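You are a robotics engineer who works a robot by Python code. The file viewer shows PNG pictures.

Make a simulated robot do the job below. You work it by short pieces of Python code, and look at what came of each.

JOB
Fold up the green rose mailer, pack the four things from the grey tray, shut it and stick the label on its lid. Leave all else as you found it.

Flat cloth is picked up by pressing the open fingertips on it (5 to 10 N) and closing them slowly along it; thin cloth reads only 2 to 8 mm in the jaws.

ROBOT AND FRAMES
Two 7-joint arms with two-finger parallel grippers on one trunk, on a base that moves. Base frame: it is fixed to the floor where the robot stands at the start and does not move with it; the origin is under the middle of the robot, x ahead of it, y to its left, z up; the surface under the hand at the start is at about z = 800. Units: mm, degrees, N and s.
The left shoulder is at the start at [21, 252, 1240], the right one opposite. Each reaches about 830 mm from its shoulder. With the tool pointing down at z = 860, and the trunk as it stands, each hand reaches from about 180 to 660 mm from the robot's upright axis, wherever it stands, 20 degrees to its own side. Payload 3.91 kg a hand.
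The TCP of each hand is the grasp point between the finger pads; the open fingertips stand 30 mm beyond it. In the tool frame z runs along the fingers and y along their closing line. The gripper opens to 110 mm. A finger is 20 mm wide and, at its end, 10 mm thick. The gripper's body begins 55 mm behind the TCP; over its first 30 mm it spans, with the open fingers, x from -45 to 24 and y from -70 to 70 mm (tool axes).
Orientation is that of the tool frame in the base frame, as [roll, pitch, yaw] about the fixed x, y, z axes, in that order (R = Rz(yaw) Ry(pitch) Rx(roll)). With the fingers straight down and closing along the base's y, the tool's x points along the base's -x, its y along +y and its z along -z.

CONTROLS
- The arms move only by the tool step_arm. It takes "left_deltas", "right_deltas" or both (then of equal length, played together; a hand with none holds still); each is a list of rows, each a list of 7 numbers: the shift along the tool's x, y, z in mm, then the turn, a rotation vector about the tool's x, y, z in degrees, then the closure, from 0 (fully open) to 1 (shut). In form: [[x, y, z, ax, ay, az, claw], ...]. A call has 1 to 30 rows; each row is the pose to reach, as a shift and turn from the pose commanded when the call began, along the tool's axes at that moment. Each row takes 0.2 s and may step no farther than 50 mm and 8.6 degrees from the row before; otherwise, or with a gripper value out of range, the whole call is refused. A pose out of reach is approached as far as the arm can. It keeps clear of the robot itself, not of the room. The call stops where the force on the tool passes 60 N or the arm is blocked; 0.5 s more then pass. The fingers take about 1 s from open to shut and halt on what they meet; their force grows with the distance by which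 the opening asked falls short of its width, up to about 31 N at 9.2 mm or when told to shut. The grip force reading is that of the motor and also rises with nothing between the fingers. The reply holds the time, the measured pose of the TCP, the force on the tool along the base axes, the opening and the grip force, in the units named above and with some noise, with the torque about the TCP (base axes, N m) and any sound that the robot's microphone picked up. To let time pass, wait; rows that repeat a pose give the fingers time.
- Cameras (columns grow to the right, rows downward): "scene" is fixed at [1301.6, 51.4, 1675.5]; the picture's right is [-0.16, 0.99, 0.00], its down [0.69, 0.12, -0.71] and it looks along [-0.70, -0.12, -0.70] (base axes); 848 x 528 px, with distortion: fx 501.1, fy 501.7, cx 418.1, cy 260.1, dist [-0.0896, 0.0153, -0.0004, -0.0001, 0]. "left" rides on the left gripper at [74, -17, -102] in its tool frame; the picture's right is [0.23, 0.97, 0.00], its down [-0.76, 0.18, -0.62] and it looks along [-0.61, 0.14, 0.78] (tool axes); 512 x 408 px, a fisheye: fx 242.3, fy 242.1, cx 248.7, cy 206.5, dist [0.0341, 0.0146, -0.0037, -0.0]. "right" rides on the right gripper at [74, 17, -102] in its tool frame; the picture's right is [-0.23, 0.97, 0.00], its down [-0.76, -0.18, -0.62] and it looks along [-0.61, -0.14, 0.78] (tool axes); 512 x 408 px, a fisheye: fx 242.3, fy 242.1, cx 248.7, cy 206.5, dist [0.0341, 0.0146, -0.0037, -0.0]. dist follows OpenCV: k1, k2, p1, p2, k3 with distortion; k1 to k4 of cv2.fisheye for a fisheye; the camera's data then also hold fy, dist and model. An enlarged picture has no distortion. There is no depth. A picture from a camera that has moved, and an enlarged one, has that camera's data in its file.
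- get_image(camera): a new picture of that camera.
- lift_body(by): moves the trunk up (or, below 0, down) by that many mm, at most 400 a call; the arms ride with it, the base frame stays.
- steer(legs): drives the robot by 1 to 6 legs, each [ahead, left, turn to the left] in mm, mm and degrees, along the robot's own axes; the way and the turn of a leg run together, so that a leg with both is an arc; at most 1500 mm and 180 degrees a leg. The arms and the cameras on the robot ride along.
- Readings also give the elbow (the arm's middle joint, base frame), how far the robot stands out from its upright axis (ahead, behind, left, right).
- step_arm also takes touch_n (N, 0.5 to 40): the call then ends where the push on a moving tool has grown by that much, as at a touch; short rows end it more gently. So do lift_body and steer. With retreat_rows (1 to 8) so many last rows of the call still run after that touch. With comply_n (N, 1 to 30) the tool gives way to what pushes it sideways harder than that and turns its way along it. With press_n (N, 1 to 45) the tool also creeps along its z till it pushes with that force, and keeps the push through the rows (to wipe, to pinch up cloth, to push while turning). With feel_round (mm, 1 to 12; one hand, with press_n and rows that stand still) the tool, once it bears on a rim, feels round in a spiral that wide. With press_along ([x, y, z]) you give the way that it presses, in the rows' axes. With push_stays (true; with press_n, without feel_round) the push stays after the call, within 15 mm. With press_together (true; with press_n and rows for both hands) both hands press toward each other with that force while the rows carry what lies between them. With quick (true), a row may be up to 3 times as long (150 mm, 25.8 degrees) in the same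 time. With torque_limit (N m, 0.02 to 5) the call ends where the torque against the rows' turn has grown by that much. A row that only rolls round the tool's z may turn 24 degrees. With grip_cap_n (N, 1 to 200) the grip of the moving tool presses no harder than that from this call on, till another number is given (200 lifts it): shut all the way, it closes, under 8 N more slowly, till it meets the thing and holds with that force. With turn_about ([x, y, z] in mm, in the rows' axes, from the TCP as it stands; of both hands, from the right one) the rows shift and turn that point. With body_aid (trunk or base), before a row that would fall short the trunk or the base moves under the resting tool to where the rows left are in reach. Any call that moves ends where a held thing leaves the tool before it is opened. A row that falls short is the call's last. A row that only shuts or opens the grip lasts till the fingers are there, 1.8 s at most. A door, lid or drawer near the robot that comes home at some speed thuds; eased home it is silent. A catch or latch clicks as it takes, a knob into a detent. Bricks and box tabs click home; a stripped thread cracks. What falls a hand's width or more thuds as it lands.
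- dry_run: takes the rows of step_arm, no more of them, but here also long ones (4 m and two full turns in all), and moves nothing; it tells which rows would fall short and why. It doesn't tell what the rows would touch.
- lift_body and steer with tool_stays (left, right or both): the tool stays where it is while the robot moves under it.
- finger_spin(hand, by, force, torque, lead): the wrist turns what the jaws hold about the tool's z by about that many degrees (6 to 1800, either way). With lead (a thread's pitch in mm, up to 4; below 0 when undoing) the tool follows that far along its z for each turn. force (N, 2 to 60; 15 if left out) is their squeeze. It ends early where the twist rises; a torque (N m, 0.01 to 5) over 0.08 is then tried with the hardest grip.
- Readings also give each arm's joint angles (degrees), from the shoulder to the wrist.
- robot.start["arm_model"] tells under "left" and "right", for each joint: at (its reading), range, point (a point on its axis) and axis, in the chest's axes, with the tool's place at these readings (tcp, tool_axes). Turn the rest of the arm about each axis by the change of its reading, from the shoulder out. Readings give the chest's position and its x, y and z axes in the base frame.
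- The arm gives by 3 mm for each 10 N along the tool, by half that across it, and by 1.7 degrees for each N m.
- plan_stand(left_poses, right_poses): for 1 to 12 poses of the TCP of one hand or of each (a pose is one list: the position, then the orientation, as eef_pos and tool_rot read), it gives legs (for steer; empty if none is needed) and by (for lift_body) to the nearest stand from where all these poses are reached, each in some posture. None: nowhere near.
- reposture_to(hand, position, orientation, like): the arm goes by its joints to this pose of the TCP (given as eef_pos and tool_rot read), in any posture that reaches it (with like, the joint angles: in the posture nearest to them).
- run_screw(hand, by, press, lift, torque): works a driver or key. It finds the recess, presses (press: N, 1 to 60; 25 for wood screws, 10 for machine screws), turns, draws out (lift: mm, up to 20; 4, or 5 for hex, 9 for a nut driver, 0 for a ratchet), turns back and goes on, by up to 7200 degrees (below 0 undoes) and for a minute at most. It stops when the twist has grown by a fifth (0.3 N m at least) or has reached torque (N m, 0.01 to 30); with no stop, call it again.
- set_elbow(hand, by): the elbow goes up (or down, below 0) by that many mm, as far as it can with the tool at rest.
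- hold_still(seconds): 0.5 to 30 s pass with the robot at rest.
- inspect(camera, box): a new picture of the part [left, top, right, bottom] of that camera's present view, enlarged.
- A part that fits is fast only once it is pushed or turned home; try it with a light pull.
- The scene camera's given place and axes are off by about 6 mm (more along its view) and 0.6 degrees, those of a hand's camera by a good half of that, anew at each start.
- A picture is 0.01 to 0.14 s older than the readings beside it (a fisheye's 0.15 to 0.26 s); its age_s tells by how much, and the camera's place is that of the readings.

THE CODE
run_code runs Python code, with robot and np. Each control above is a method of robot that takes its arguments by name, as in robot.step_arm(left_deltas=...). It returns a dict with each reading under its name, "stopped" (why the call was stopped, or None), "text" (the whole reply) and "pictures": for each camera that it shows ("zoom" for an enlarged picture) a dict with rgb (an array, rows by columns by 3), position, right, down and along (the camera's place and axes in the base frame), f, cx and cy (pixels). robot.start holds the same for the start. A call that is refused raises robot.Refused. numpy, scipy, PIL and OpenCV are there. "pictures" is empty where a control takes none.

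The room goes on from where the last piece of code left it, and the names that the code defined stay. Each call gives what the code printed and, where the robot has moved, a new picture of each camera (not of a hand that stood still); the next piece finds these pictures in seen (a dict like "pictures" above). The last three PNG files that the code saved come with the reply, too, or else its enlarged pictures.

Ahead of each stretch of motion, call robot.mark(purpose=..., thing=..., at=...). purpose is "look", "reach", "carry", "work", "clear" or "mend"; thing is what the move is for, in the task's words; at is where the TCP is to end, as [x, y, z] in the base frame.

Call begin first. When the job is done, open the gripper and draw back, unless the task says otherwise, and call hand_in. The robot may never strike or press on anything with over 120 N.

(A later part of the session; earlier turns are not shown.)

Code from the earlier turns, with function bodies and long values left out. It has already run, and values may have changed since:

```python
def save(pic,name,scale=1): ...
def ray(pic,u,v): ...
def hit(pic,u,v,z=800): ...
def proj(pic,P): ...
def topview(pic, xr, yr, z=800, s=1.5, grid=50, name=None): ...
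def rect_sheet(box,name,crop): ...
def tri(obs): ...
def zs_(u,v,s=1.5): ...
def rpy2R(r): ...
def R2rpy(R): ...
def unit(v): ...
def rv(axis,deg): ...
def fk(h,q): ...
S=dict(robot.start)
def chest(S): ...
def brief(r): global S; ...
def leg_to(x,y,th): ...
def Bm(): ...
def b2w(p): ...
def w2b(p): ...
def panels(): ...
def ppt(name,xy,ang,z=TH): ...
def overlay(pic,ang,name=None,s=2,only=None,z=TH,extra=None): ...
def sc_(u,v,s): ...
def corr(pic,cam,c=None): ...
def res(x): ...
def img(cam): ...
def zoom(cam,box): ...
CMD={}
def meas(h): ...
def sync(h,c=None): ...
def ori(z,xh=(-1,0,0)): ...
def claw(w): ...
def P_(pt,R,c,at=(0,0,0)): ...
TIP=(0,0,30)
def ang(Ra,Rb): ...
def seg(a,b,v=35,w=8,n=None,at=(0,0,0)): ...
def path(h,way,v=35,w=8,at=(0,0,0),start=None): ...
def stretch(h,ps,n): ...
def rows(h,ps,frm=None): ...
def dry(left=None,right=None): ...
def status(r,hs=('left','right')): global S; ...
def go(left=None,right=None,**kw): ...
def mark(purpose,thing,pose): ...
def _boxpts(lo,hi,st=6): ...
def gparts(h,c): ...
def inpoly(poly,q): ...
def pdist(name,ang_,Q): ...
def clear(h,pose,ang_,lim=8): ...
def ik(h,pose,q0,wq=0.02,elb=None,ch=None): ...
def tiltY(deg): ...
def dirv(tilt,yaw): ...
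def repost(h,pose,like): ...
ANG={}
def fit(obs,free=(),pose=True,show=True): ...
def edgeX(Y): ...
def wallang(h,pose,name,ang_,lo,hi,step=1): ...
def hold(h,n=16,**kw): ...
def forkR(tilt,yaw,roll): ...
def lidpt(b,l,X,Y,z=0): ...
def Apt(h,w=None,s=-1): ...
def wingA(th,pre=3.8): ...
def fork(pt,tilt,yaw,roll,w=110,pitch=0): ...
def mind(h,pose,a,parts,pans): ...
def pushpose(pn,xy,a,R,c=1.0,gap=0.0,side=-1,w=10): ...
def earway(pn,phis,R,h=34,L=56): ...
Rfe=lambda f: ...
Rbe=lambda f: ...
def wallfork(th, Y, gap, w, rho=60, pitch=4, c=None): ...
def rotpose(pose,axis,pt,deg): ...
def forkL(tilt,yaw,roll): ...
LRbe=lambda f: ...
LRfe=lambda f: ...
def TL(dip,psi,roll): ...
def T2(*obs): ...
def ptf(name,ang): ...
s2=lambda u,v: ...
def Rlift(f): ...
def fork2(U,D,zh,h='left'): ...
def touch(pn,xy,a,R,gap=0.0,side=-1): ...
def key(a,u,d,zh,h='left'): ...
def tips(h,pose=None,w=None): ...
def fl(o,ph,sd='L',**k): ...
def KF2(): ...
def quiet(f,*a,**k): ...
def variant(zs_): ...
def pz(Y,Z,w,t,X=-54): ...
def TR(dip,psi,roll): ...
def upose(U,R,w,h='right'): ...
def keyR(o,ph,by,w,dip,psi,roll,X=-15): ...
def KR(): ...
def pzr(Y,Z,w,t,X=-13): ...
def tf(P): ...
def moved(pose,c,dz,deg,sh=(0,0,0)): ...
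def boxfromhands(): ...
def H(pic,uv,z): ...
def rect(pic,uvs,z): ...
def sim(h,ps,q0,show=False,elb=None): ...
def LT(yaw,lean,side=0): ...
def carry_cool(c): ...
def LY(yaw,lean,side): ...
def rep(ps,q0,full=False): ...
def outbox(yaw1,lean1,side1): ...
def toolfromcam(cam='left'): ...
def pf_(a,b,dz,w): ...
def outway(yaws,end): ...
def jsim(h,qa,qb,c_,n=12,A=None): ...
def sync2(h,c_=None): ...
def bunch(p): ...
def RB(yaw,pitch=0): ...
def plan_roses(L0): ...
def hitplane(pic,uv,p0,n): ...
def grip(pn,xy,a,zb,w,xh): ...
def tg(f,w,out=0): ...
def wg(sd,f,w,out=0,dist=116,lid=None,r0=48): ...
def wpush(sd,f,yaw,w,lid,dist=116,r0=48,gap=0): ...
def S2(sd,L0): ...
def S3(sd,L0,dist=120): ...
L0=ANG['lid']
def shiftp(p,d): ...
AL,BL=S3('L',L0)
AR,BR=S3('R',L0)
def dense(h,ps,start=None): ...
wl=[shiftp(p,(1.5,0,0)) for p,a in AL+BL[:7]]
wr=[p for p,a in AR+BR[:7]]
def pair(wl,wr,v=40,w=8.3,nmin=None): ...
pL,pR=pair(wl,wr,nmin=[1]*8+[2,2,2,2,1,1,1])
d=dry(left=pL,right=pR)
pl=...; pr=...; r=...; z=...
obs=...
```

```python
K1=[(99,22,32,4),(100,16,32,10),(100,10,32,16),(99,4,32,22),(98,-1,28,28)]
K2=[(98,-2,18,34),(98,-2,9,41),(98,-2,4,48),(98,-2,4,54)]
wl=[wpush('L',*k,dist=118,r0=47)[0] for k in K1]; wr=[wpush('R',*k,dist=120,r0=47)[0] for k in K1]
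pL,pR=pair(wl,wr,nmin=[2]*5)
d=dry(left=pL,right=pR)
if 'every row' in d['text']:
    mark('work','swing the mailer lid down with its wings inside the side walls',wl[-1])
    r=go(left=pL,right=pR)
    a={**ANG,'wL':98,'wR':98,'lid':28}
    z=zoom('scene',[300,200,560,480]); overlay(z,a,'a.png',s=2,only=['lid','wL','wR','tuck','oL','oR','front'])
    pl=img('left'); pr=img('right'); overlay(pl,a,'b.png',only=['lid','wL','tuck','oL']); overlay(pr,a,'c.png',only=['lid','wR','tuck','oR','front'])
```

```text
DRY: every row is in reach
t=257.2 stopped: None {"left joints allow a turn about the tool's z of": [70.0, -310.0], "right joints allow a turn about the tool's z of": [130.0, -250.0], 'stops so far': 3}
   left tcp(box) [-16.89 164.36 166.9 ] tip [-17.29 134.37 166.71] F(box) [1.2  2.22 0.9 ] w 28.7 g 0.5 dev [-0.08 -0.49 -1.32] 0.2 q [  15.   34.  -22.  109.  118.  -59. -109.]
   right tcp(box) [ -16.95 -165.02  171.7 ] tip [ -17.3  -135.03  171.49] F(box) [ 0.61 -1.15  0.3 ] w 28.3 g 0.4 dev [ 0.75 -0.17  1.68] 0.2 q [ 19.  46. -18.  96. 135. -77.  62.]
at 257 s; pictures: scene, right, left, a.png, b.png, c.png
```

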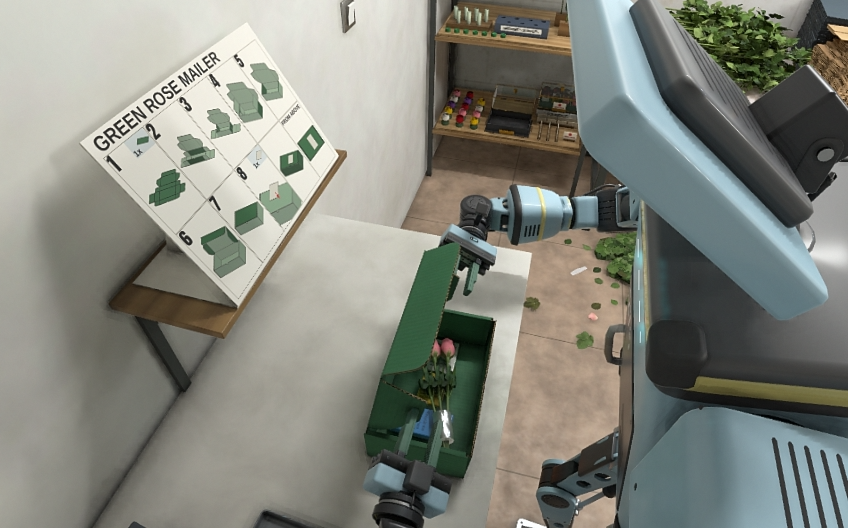

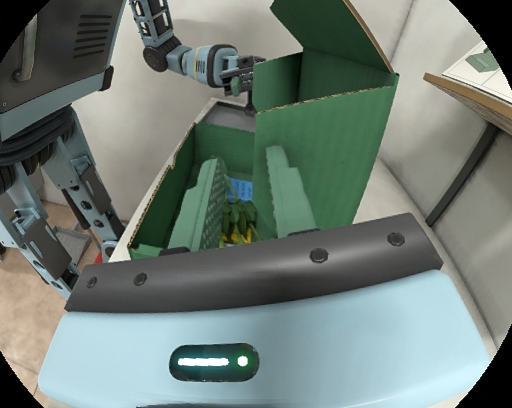

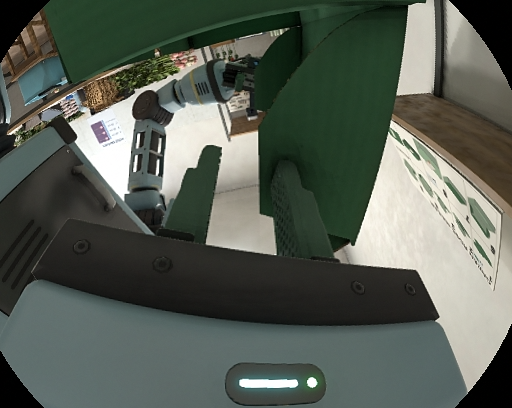

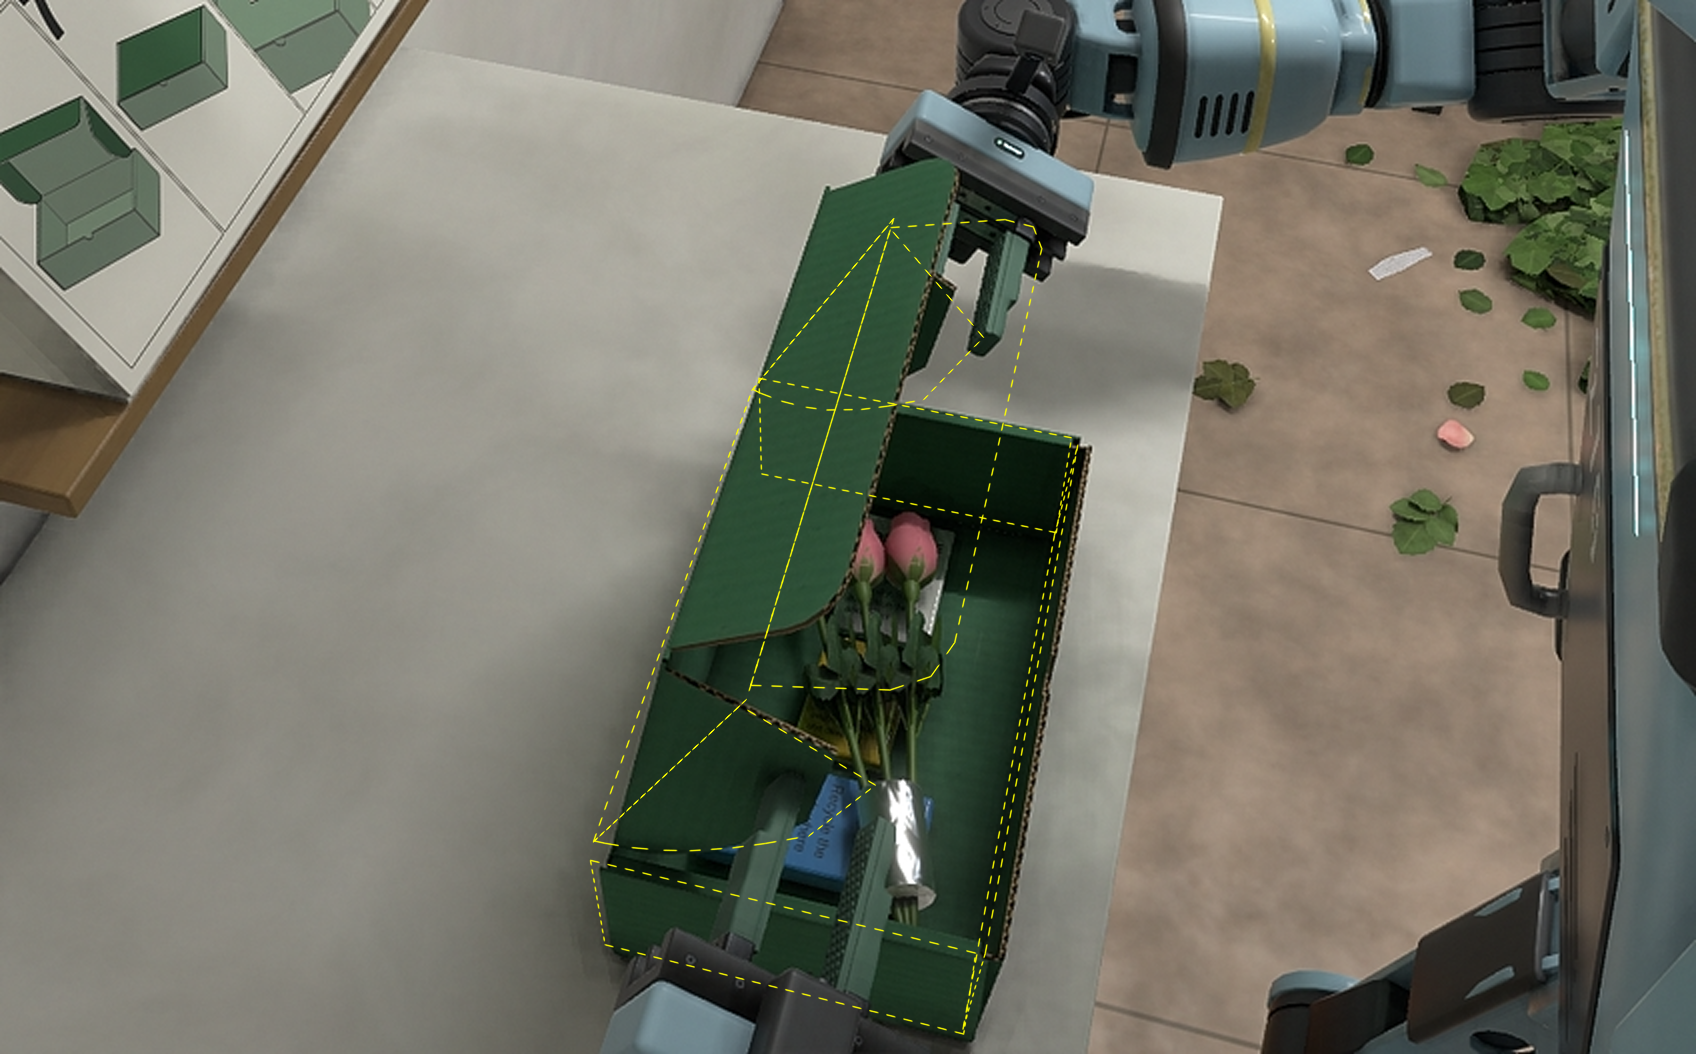

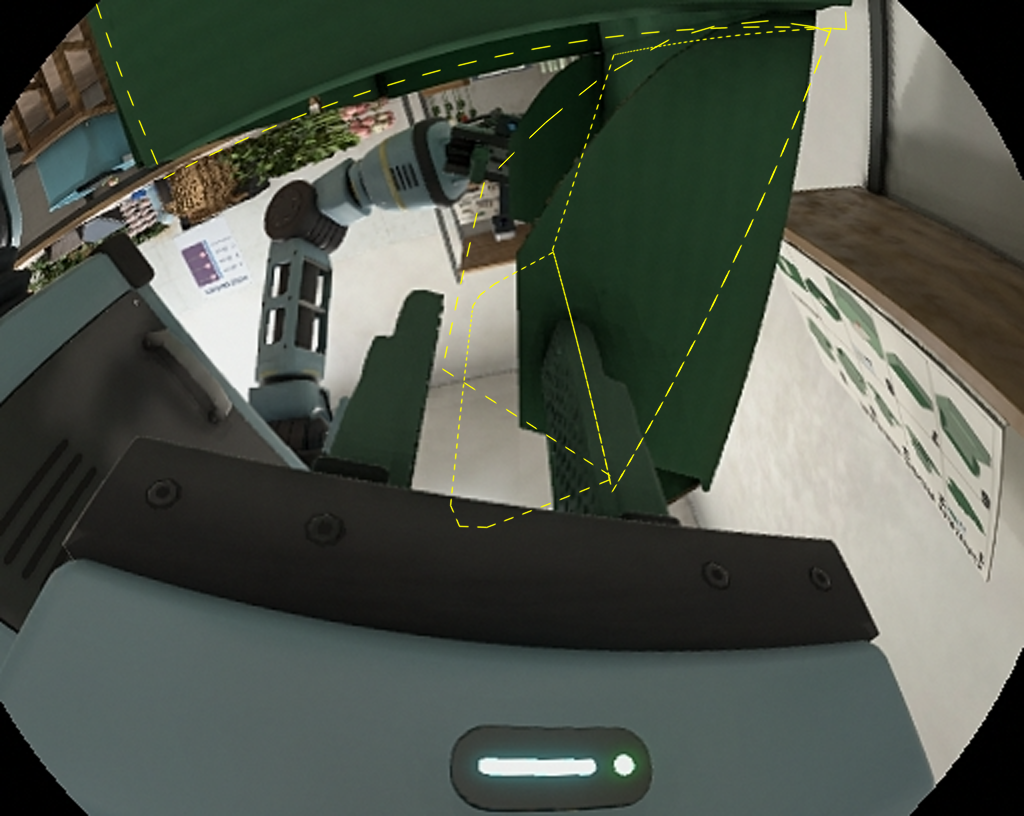

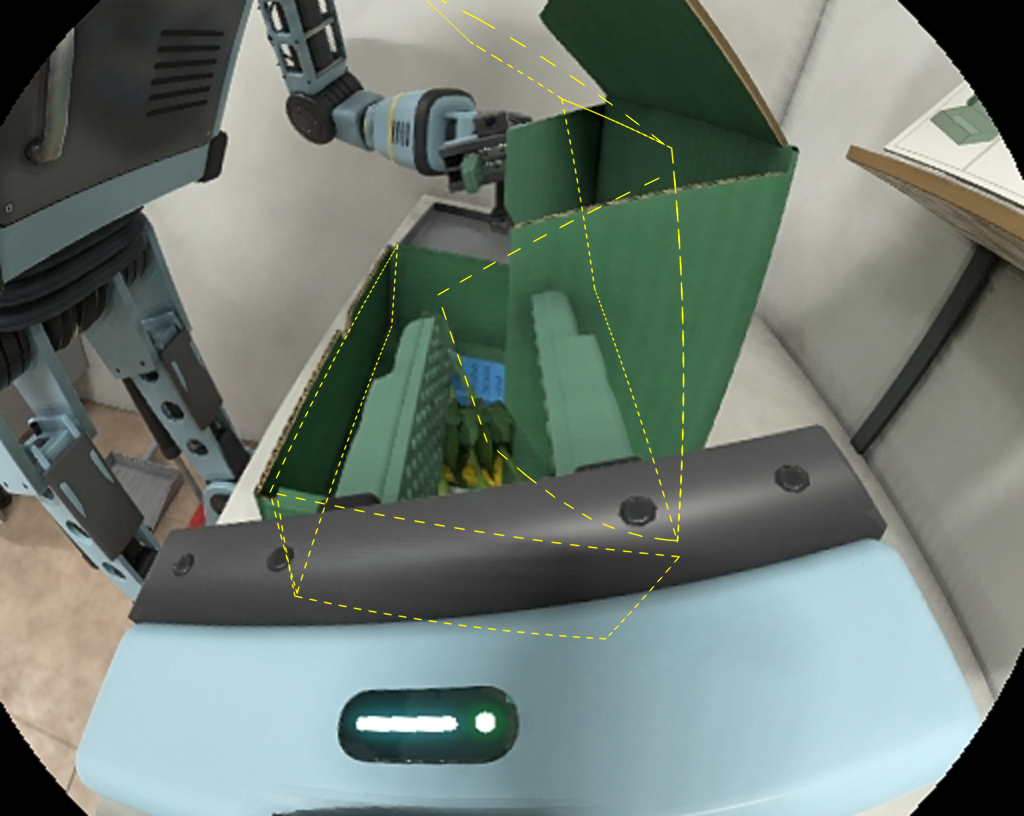

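```python
ANG.update(wL=98,wR=98,lid=15,tuck=44)
obs=[(z,'front',(-171,144.5),s2(1001,958)),(z,'front',(-171,-144.5),s2(1088,447)),(z,'oL',(-87.7,146.5),s2(973,1040),0),(z,'oL',(87.7,233),s2(600,866),0),
(z,'lid',(342,137.5),s2(663,659),0),(z,'lid',(342,-137.5),s2(828,187),0),(z,'wL',(308.8,211.4),s2(838,751),1.5),(z,'wR',(308.8,-211.4),s2(956,287),1.5),
(pr,'wR',(308.8,-211.4),s2(512,226),1.5),(pr,'lid',(342,-137.5),s2(796,147),0),(pl,'wL',(308.8,211.4),s2(520,428),1.5),(pl,'wL',(245.3,211.5),s2(518,255),1.5),(pl,'lid',(342,137.5),s2(706,491),0)]
fit(obs,free=('lid','wL','wR'))
print(ANG)
overlay(z,ANG,'a.png',s=2,only=['lid','wL','wR','tuck','oL','oR','front'])
overlay(pl,ANG,'b.png',only=['lid','wL','tuck','oL']); overlay(pr,ANG,'c.png',only=['lid','wR','tuck','oR','front'])
for sd,h in (('L','left'),('R','right')):
    t=tips(h); Rp_,t_=ptf('w'+sd,ANG)
    print(sd,[np.round(((np.array(q)-t_)@Rp_)-np.array([173.9,138.2*(1 if sd=='L' else -1),0]),1) for q in t])
print({k:v for k,v in S.items() if 'torque' in k or 'force' in k})
```

```text
shift [-6.4  -0.76] dyaw -0.36 {'lid': np.float64(14.3), 'wL': np.float64(95.6), 'wR': np.float64(96.0)} res mm [2.09 1.49 1.18 0.18 2.3  1.39 3.74 0.75 0.96 0.61 2.51 0.57 4.97]
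{'front': np.float64(86.81986357327587), 'feR': 90, 'feL': 90, 'wR': np.float64(95.98736785155522), 'back': np.float64(88.41130354552527), 'lid': np.float64(14.286323983493238), 'pitch': 0, 'beR': 90, 'beL': 90, 'roll': 0, 'dz': 0, 'oL': 90, 'oR': 90, 'sL': 90, 'iL': 90, 'sR': 90, 'iR': 90, 'wL': np.float64(95.56663390912352), 'tuck': 44}
L [array([ 93.2, 100.7,  -3.8]), array([102.3,  63.3,   0.2])]
R [array([106.5, -60.9,   0.9]), array([ 97.5, -97.8,  -3.7])]
{'left_contact_force': [2.1, -1.4, 0.9], 'left_ft_torque': [-0.02, 0.03, 0.06], 'left_grip_force': 0.5, 'right_contact_force': [-1.2, -0.5, 0.3], 'right_ft_torque': [-0.05, -0.01, -0.06], 'right_grip_force': 0.4, 'left_mean force': [-0.09, 0.79, 0.1], 'right_mean force': [0.12, 0.14, -0.38]}
at 257 s; pictures: a.png, b.png, c.png
```

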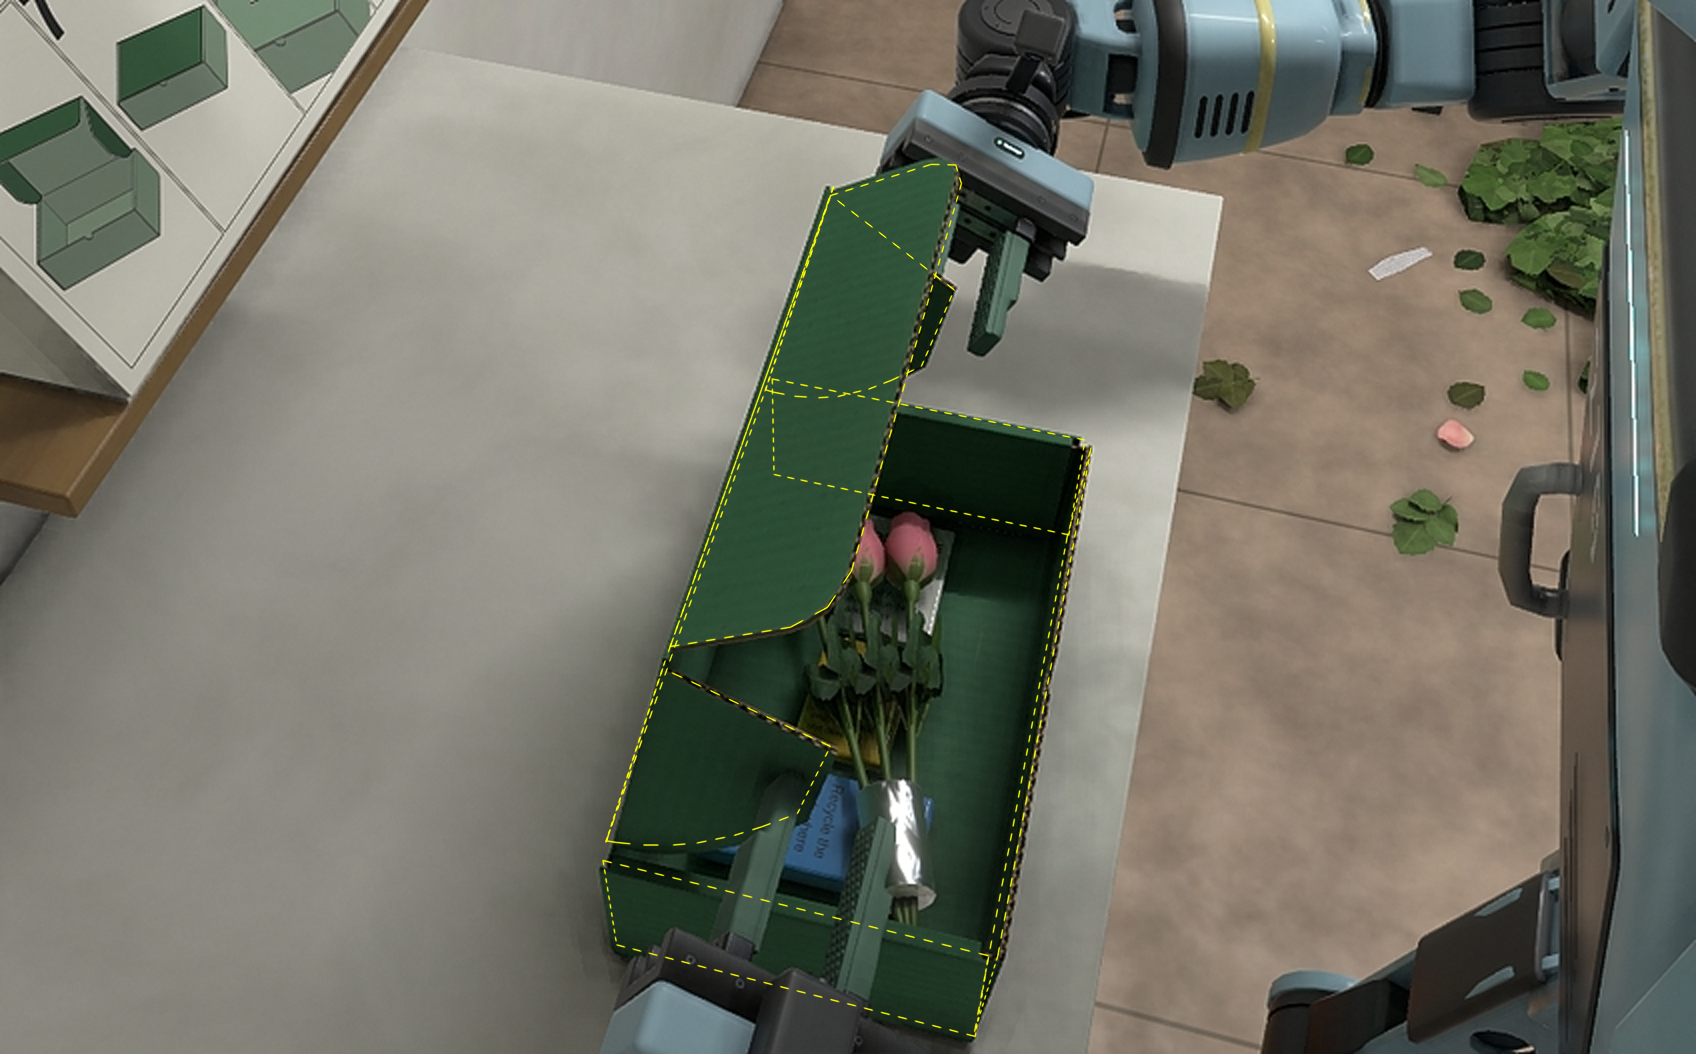

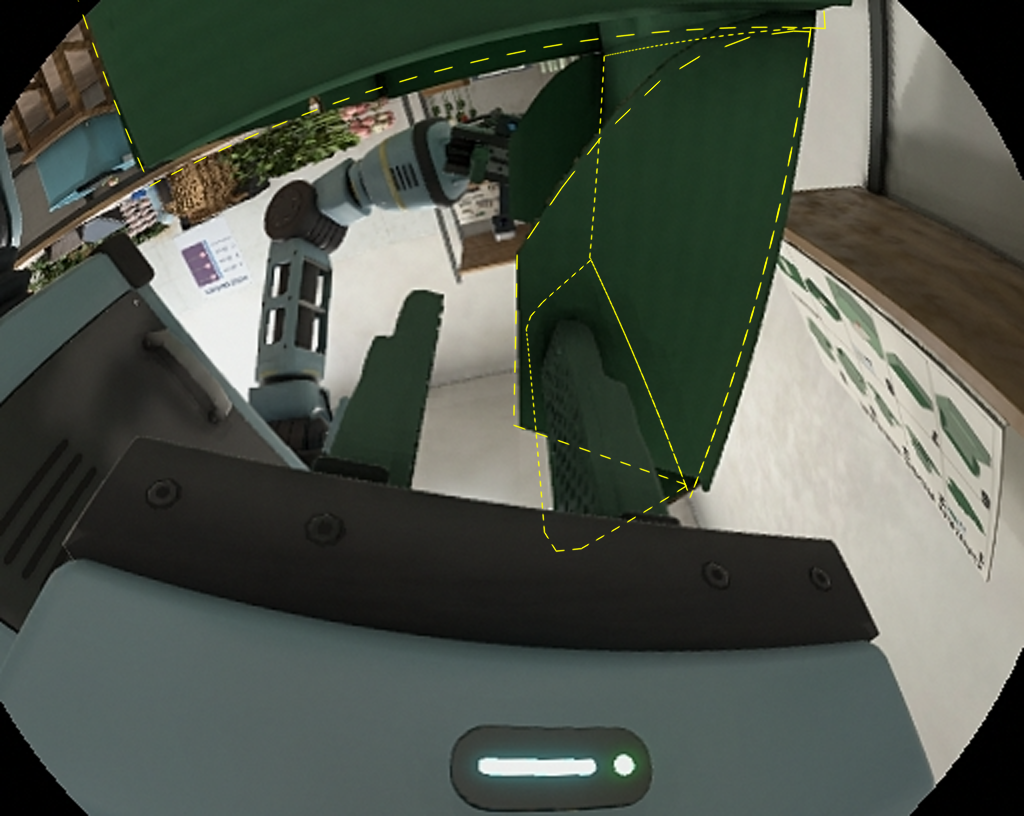

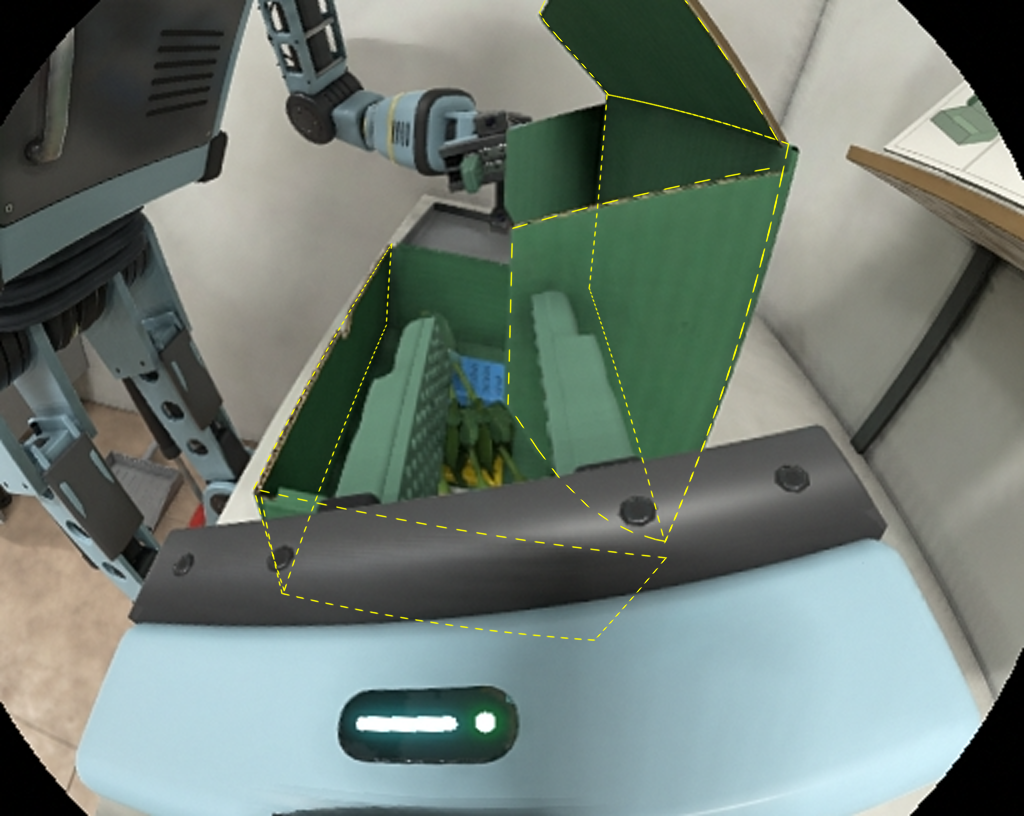

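```python
def forkp(sd,f,yaw,w,lid,dist=120,rc=48,gap=0):
    "front finger's tip on the wing's outer face; rear finger behind the lid"
    s=1 if sd=='L' else -1; a={**ANG,'w'+sd:f,'lid':lid}
    R=Bm().T@wg(sd,yaw,w,lid=lid)[1]
    Rp_,t_=ptf('w'+sd,a); n=-Rp_[:,2]
    nb=-ptf('w'+sd,{**a,'w'+sd:yaw})[0][:,2]; sy=np.sign(R[:,1]@nb)
    off=max(0,-n@(R@np.array([0,-sy*10,0])))
    pt=Rp_@np.array([173.9+dist,s*(138.2+rc),0])+t_+n*(gap+off)
    p=P_(pt,R,claw(w),(0,-sy*w/2,30))
    Rl,tl=ptf('lid',a); rear=(w2b(p[0]+p[1]@np.array([0,sy*w/2,30]))-tl)@Rl
    return p,a,(138.2-abs(rear[1]),-rear[2])
def forkd(sd,f,yaw,w,lid,dist=120,back=0):
    from scipy.optimize import brentq
    rc=brentq(lambda rc: forkp(sd,f,yaw,w,lid,dist,rc)[2][1]-back,-20,120)
    return forkp(sd,f,yaw,w,lid,dist,rc)+(rc,)
for w_ in (58,48,36,24):
    o=forkd('L',98,-12,w_,10); print(w_,np.round(o[2],1),round(o[3],1))
LR=-3
def relway(sd):
    d0=102 if sd=='L' else 106; r0=67 if sd=='L' else 65
    A=[wpush(sd,85,-1,30,8,dist=d0+2,r0=r0-2),wpush(sd,70,-3,34,2,dist=d0+6,r0=r0-3),wpush(sd,54,-5,38,LR,dist=d0+12,r0=r0-4,gap=3)]
    s=1 if sd=='L' else -1
    p3=A[-1][0]; e=forkp(sd,48,-10,56,LR,dist=128,rc=46,gap=14)
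    m=seg(p3,e[0],n=2,at=TIP)[0]; m=shiftp(m,(-4,s*24,0))
    ar={**ANG,'wL':48,'wR':48,'lid':LR}
    return A+[(m,ar),(e[0],ar)]
for sd,h in (('L','left'),('R','right')):
    W=relway(sd); cur=CMD[h]
    for p,a in W:
        for q in seg(cur,p,v=16,at=TIP): print(sd,np.round(tips(h,q)).astype(int).tolist(),clear(h,q,a,14))
        cur=p
```

```text
58 [16.6 -0. ] 53.8
48 [13.1 -0. ] 43.9
36 [ 9. -0.] 32.1
24 [4.9 0. ] 20.2
L [[-26, 140, 167], [10, 139, 180]] ['f+-wL 0']
L [[-24, 144, 174], [15, 143, 183]] ['f+-wL 0']
L [[-21, 147, 182], [19, 147, 186]] ['f+-wL 0']
L [[-15, 156, 189], [27, 155, 192]] ['f+-wL 0']
L [[-9, 165, 197], [35, 163, 197]] ['f+-wL 0']
L [[0, 174, 203], [46, 171, 202]] ['f+-wL 0']
L [[9, 184, 210], [57, 180, 206]] ['f+-wL 3']
L [[19, 192, 212], [69, 187, 208]] ['f+-wL 10']
L [[29, 201, 213], [82, 194, 209]] []
L [[38, 209, 215], [95, 201, 210]] []
L [[48, 203, 216], [106, 195, 211]] ['f--wL 13']
L [[57, 198, 217], [118, 188, 212]] ['f--wL 10']
L [[67, 192, 218], [129, 182, 213]] ['f--wL 12']
L [[76, 186, 219], [141, 175, 214]] ['f--wL 14']
R [[11, -138, 182], [-25, -139, 169]] ['f+-wR 0']
R [[16, -142, 186], [-22, -143, 178]] ['f+-wR 0']
R [[21, -147, 190], [-19, -147, 186]] ['f+-wR 0']
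R [[29, -154, 196], [-13, -156, 193]] ['f+-wR 0']
R [[37, -162, 201], [-7, -164, 201]] ['f+-wR 0']
R [[48, -170, 206], [2, -173, 207]] ['f+-wR 0']
R [[59, -178, 210], [11, -183, 214]] ['f+-wR 3']
R [[71, -186, 211], [20, -191, 215]] ['f+-wR 10']
R [[83, -193, 211], [30, -200, 216]] []
R [[96, -201, 212], [39, -208, 217]] []
R [[107, -194, 212], [49, -203, 217]] ['f--wR 13']
R [[118, -188, 213], [58, -197, 218]] ['f--wR 10']
R [[129, -181, 213], [67, -192, 218]] ['f--wR 12']
R [[141, -175, 214], [76, -186, 219]] ['f--wR 14']
at 257 s; pictures: none, as the robot has not moved
```

```python
def relway(sd):
    d0=102 if sd=='L' else 106; r0=67 if sd=='L' else 65
    A=[wpush(sd,85,-1,30,8,dist=d0+2,r0=r0-2),wpush(sd,70,-3,34,2,dist=d0+6,r0=r0-3),wpush(sd,52,-5,38,LR,dist=d0+12,r0=r0-4,gap=3)]
    s=1 if sd=='L' else -1
    p3=A[-1][0]; e=forkp(sd,46,-10,56,LR,dist=128,rc=48,gap=20)
    sg=seg(p3,e[0],n=3,at=TIP); m1=shiftp(sg[0],(-2,s*24,0)); m2=shiftp(sg[1],(2,s*21,0))
    ar={**ANG,'wL':42,'wR':42,'lid':LR-2}
    return A+[(m1,ar),(m2,ar),(e[0],ar)]
WL=relway('L'); WR=relway('R')
cur=WL[2][0]
for p,a in WL[3:]:
    for q in seg(cur,p,v=10,at=TIP): print(np.round(tips('left',q)).astype(int).tolist(),clear('left',q,a,12))
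    cur=p
pL,pR=pair([p for p,a in WL],[p for p,a in WR],v=30)
d=dry(left=pL,right=pR)
if 'every row' in d['text']:
    mark('mend','side wings of the mailer lid: fingers slid, so take a hold behind the lid',pL[-1])
    r=go(left=pL,right=pR)
    a={**ANG,'wL':48,'wR':48,'lid':LR}
    z=zoom('scene',[300,200,560,480]); overlay(z,a,'a.png',s=2,only=['lid','wL','wR','tuck','oL','oR','front'])
    pl=img('left'); pr=img('right'); overlay(pl,a,'b.png',only=['lid','wL','tuck','oL']); overlay(pr,a,'c.png',only=['lid','wR','tuck','oR','front'])
```

```text
[[16, 192, 211], [65, 187, 207]] ['f+-wL 0']
[[21, 199, 212], [72, 193, 208]] ['f+-wL 7']
[[26, 205, 212], [78, 199, 208]] []
[[32, 212, 213], [85, 206, 209]] []
[[39, 212, 214], [93, 205, 209]] []
[[45, 212, 214], [102, 204, 210]] []
[[52, 211, 215], [110, 203, 210]] []
[[59, 211, 216], [118, 203, 211]] []
[[64, 207, 216], [125, 197, 212]] []
[[70, 202, 217], [132, 192, 212]] ['f--wL 11']
[[75, 198, 218], [139, 187, 213]] ['f--wL 12']
[[81, 193, 219], [145, 182, 213]] []
DRY: every row is in reach
t=260.7 stopped: None {"left joints allow a turn about the tool's z of": [100.0, -270.0], "right joints allow a turn about the tool's z of": [90.0, -270.0], 'stops so far': 3}
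   left tcp(box) [118.26 215.68 211.4 ] tip [113.07 186.13 211.74] F(box) [-0.04  0.4  -0.7 ] w 55.4 g 0.1 dev [ 0.14 -1.11 -4.17] 0.3 q [ 44.  32. -29.  76. 130. -81. -81.]
   right tcp(box) [ 119.79 -216.54  215.5 ] tip [ 114.44 -187.03  215.91] F(box) [ 0.45 -0.46 -0.1 ] w 55.9 g 0.1 dev [ 1.66  0.25 -0.07] 0.3 q [  56.   36.  -32.   52.  136. -103.   90.]
at 261 s; pictures: scene, right, left, a.png, b.png, c.png
```

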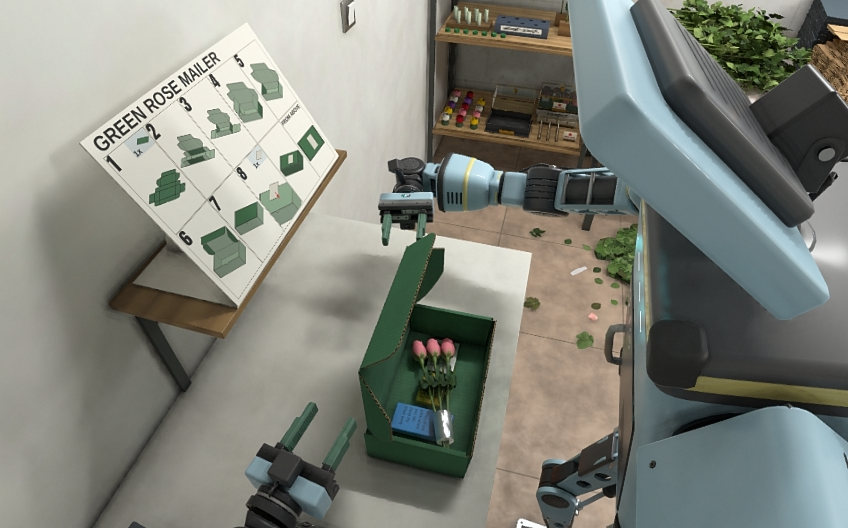

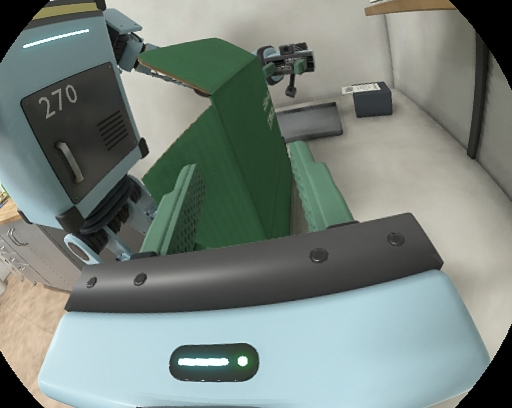

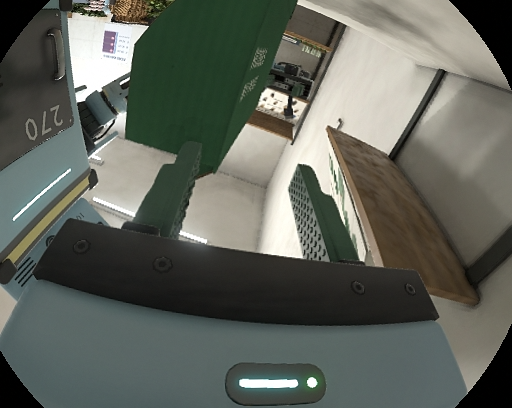

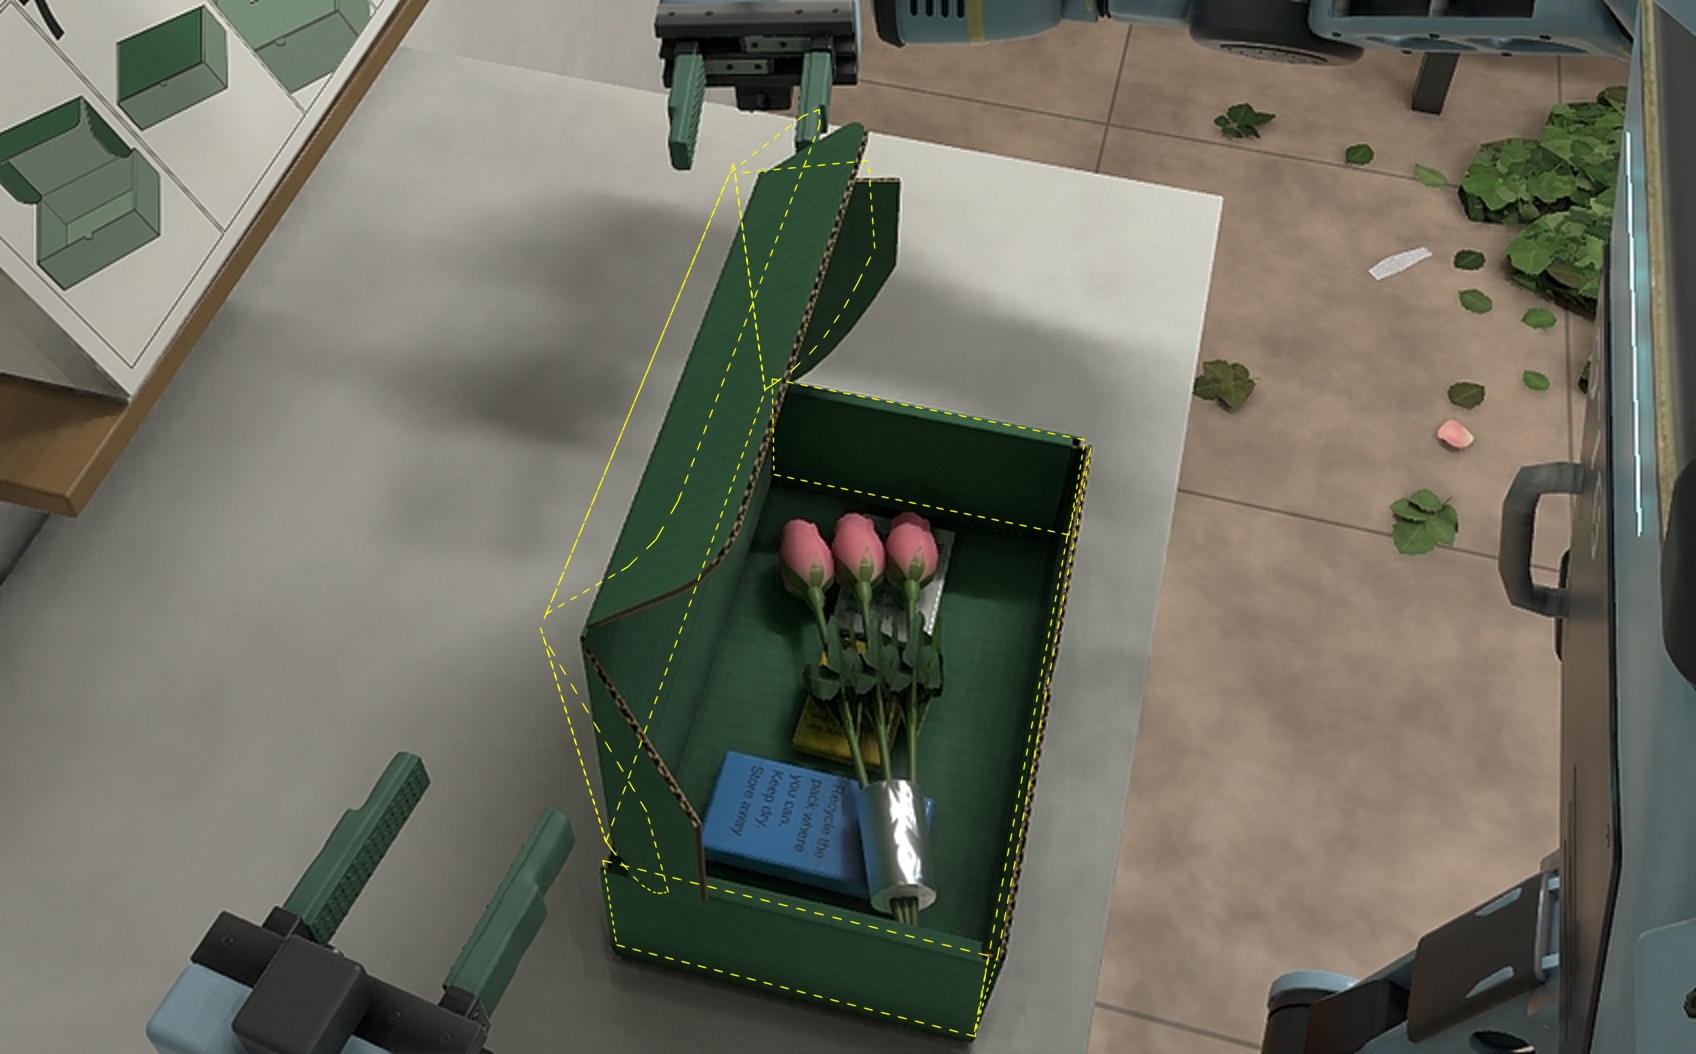

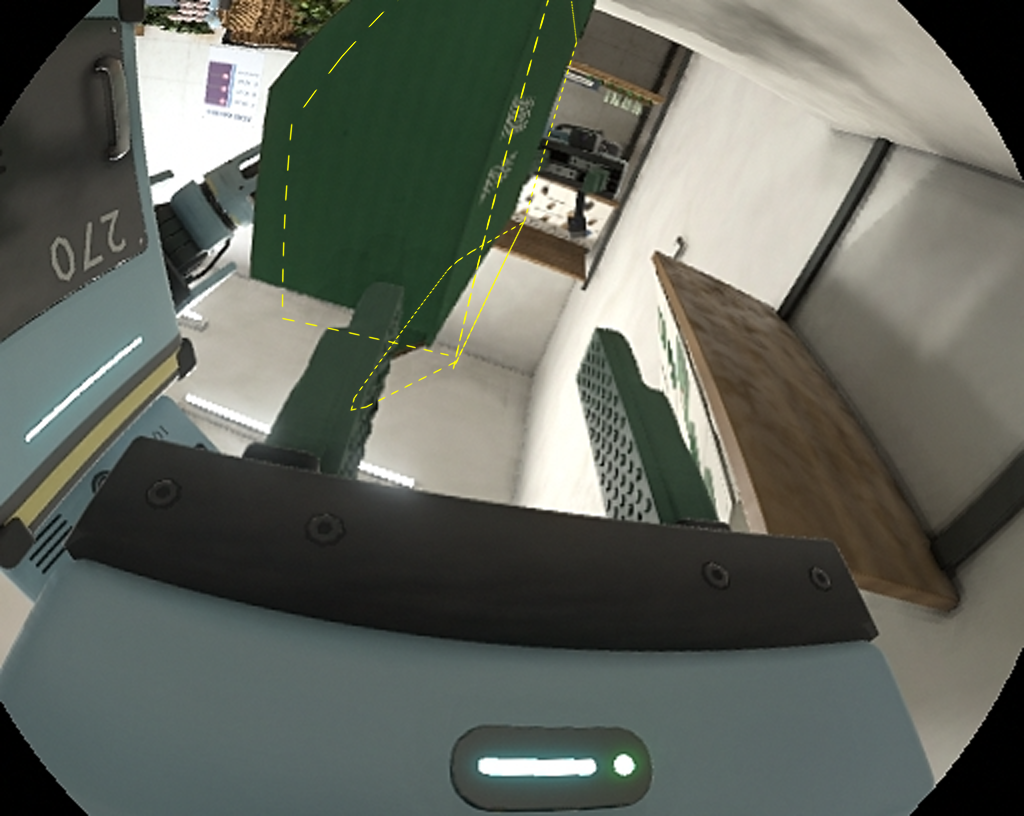

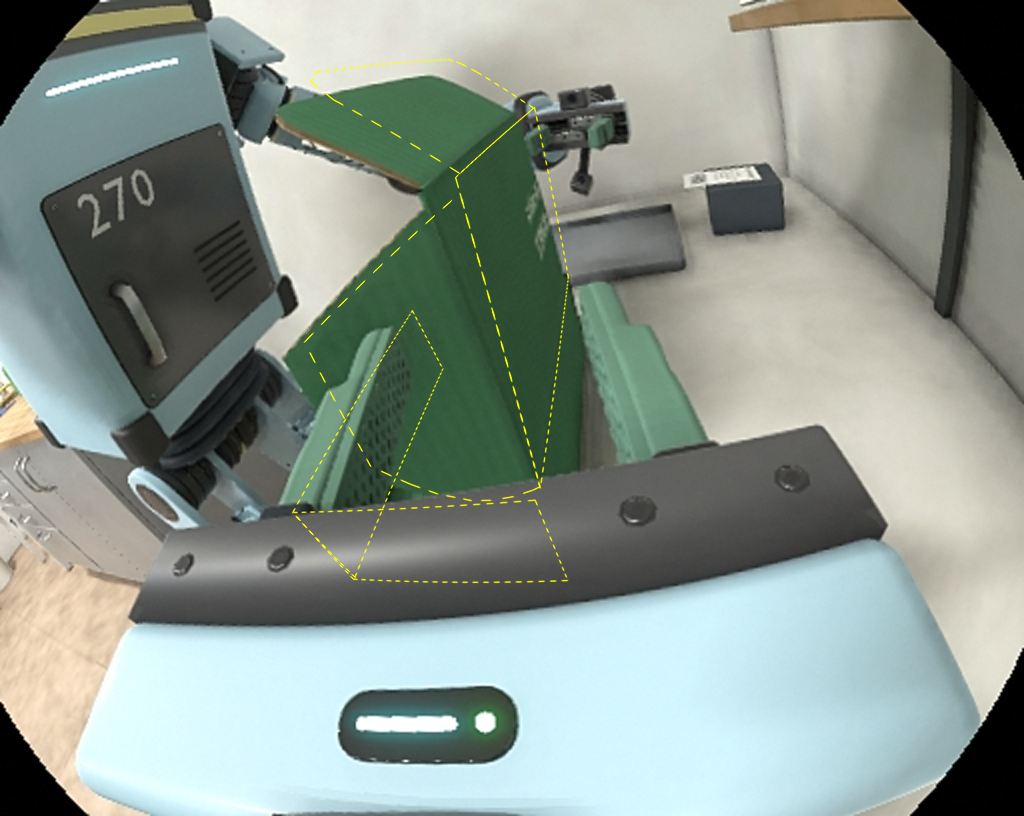

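```python
ANG.update(wL=55,wR=55,lid=2.5,tuck=44)
obs=[(z,'front',(-171,144.5),s2(1001,958)),(z,'front',(-171,-144.5),s2(1088,447)),(z,'oL',(-87.7,146.5),s2(973,1040),0),(z,'oL',(87.7,233),s2(600,866),0),(z,'oL',(87.7,146.5),s2(614,957),0),
(z,'lid',(342,137.5),s2(584,636),0),(z,'lid',(342,-137.5),s2(759,172),0),(z,'wL',(308.8,211.4),s2(699,828),1.5),(z,'wL',(245.3,211.5),s2(705,900),1.5),(z,'wR',(308.8,-211.4),s2(900,180),1.5),(z,'wR',(245.3,-211.5),s2(896,265),1.5),
(pr,'wR',(308.8,-211.4),s2(284,357),1.5),(pr,'lid',(342,-137.5),s2(424,192),0),(pl,'wL',(308.8,211.4),s2(251,276),1.5),(pl,'wL',(245.3,211.5),s2(270,91),1.5),(pr,'tuck',(421.5,-109),s2(276,122),1.5)]
fit(obs,free=('lid','wL','wR','tuck'))
print(ANG)
overlay(z,ANG,'a.png',s=2,only=['lid','wL','wR','tuck','oL','oR','front'])
L1=ANG['lid']
def fway(sd):
    A=[forkp(sd,55,-10,58,L1,dist=128,rc=48,gap=3),forkp(sd,70,-11,58,L1,dist=128,rc=48),forkp(sd,85,-12,58,L1,dist=128,rc=47),forkp(sd,98,-12,58,L1+1,dist=128,rc=46)]
    B=[forkd(sd,98,-12,50,L1+5,dist=127),forkd(sd,98,-12,48,L1+11,dist=125),forkd(sd,98,-12,48,L1+18,dist=123),forkd(sd,98,-12,48,L1+25,dist=121)]
    C=[forkd(sd,98,-12,48,L1+32,dist=120),forkd(sd,98,-12,46,L1+39,dist=120),forkd(sd,97,-12,42,L1+46,dist=120),forkd(sd,96,-12,38,L1+52,dist=120),forkd(sd,95,-13,34,L1+58,dist=120)]
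    return A,B,C
for sd,h in (('L','left'),('R','right')):
    A,B,C=fway(sd); ps=[o[0] for o in A+B+C]; o2=sim(h,ps,S[h+'_joint angles'])
    for o,(q,e) in zip(A+B+C,o2):
        p,a=o[:2]
        print(sd,' w%3d elev %3d'%(a['w'+sd],180-88.4-a['lid']),np.round(o[2]),np.round(tips(h,p)).astype(int).tolist(),np.round(q).astype(int),np.round(e).astype(int),[c for c in clear(h,p,a,10)])
    d=dry(**{h:ps})
```

```text
shift [0.45 0.35] dyaw 0.34 {'lid': np.float64(3.6), 'wL': np.float64(53.4), 'wR': np.float64(54.1), 'tuck': np.float64(50.4)} res mm [1.78 0.54 1.35 1.05 2.51 1.77 2.16 2.39 2.09 0.83 2.61 0.36 2.88 4.22 1.77 0.36]
{'front': np.float64(86.81986357327587), 'feR': 90, 'feL': 90, 'wR': np.float64(54.09085968057028), 'back': np.float64(88.41130354552527), 'lid': np.float64(3.555899145707429), 'pitch': 0, 'beR': 90, 'beL': 90, 'roll': 0, 'dz': 0, 'oL': 90, 'oR': 90, 'sL': 90, 'iL': 90, 'sR': 90, 'iR': 90, 'wL': np.float64(53.383734791542686), 'tuck': np.float64(50.44090936413242)}
L  w 55 elev  88 [-26.  21.] [[47, 175, 216], [114, 163, 218]] [ 39  34 -27  88 128 -76 -84] [-170  494  198] ['f--wL 3']
L  w 70 elev  88 [-10.  10.] [[37, 160, 216], [104, 147, 218]] [ 38  33 -28  90 127 -75 -83] [-171  490  195] ['f--wL 0']
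L  w 85 elev  88 [5. 7.] [[34, 146, 216], [100, 132, 218]] [ 39  32 -30  90 126 -74 -82] [-167  483  193] ['f+-lid 7', 'f--wL 0']
L  w 98 elev  87 [16.  8.] [[32, 136, 215], [99, 122, 218]] [ 39  31 -30  90 125 -73 -83] [-165  478  190] ['f+-lid 8', 'f--wL 0']
L  w 98 elev  83 [14. -0.] [[24, 136, 209], [82, 123, 216]] [ 37  32 -30  94 124 -72 -86] [-176  483  187] ['f+-lid 0', 'f+-wL 6', 'f--wL 0']
L  w 98 elev  77 [13.  0.] [[14, 136, 200], [69, 124, 213]] [ 35  32 -29  96 122 -71 -91] [-186  487  184] ['f+-lid 0', 'f+-wL 6', 'f--wL 0']
L  w 98 elev  70 [13.  0.] [[2, 136, 188], [55, 124, 208]] [ 32  33 -28  99 120 -71 -97] [-198  491  180] ['f+-lid 0', 'f+-wL 6', 'f--wL 0']
L  w 98 elev  63 [13. -0.] [[-9, 136, 175], [42, 124, 201]] [  29   33  -27  102  118  -70 -103] [-211  495  176] ['f+-lid 0', 'f+-wL 6', 'f--wL 0']
L  w 98 elev  56 [13. -0.] [[-18, 136, 162], [29, 124, 193]] [  27   34  -26  104  116  -69 -110] [-223  497  172] ['f+-lid 0', 'f+-wL 6', 'f--wL 0']
L  w 98 elev  49 [12. -0.] [[-24, 136, 149], [17, 125, 185]] [  24   34  -26  106  113  -68 -116] [-235  499  169] ['f+-lid 0', 'f+-wL 6', 'f--wL 0']
L  w 97 elev  42 [10. -0.] [[-28, 138, 138], [6, 127, 176]] [  21   34  -25  107  111  -67 -123] [-247  501  166] ['f+-lid 0', 'f+-wL 5', 'f--wL 0']
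L  w 96 elev  36 [8. 0.] [[-30, 139, 128], [-3, 129, 166]] [  19   34  -24  108  110  -67 -130] [-257  501  164] ['f+-lid 0', 'f+-wL 5', 'f--wL 0']
L  w 95 elev  30 [ 7. -0.] [[-32, 140, 119], [-10, 130, 156]] [  18   34  -24  108  108  -66 -135] [-263  502  163] ['f+-lid 0', 'f+-wL 5', 'f--wL 0']
DRY: every row is in reach
R  w 55 elev  88 [-26.  21.] [[114, -163, 218], [47, -175, 216]] [ 48  39 -29  68 137 -96  88] [-189 -383  240] ['f--wR 3']
R  w 70 elev  88 [-10.  10.] [[104, -147, 218], [37, -160, 216]] [ 46  40 -30  72 137 -94  89] [-196 -383  235] ['f--wR 0']
R  w 85 elev  88 [5. 7.] [[100, -132, 218], [34, -146, 216]] [ 46  39 -30  74 136 -93  89] [-194 -379  232] ['f+-lid 7', 'f--wR 0']
R  w 98 elev  87 [16.  8.] [[99, -122, 218], [32, -136, 215]] [ 45  38 -30  75 136 -92  89] [-195 -377  229] ['f+-lid 8', 'f--wR 0']
R  w 98 elev  83 [14. -0.] [[82, -123, 216], [24, -136, 209]] [ 43  40 -29  79 135 -91  86] [-208 -383  226] ['f+-lid 0', 'f+-wR 6', 'f--wR 0']
R  w 98 elev  77 [13.  0.] [[69, -124, 213], [14, -136, 200]] [ 40  41 -28  82 134 -90  80] [-219 -387  222] ['f+-lid 0', 'f+-wR 6', 'f--wR 0']
R  w 98 elev  70 [13.  0.] [[55, -124, 208], [2, -136, 188]] [ 37  42 -26  85 132 -89  74] [-234 -391  218] ['f+-lid 0', 'f+-wR 6', 'f--wR 0']
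R  w 98 elev  63 [13. -0.] [[42, -124, 201], [-9, -136, 175]] [ 34  42 -24  88 131 -88  67] [-247 -394  214] ['f+-lid 0', 'f+-wR 6', 'f--wR 0']
R  w 98 elev  56 [13. -0.] [[29, -124, 193], [-18, -136, 162]] [ 30  43 -22  90 129 -87  60] [-261 -396  210] ['f+-lid 0', 'f+-wR 6', 'f--wR 0']
R  w 98 elev  49 [12. -0.] [[17, -125, 185], [-24, -136, 149]] [ 27  43 -21  92 127 -86  53] [-273 -397  206] ['f+-lid 0', 'f+-wR 6', 'f--wR 0']
R  w 97 elev  42 [10. -0.] [[6, -127, 176], [-28, -138, 138]] [ 25  43 -19  93 125 -85  45] [-285 -398  203] ['f+-lid 0', 'f+-wR 5', 'f--wR 0']
R  w 96 elev  36 [8. 0.] [[-3, -129, 166], [-30, -139, 128]] [ 22  43 -18  94 124 -85  39] [-294 -397  200] ['f+-lid 0', 'f+-wR 5', 'f--wR 0']
R  w 95 elev  30 [ 7. -0.] [[-10, -130, 156], [-32, -140, 119]] [ 21  43 -17  95 122 -84  33] [-301 -396  198] ['f+-lid 0', 'f+-wR 5', 'f--wR 0']
DRY: every row is in reach
at 261 s; pictures: scene, a.png
```

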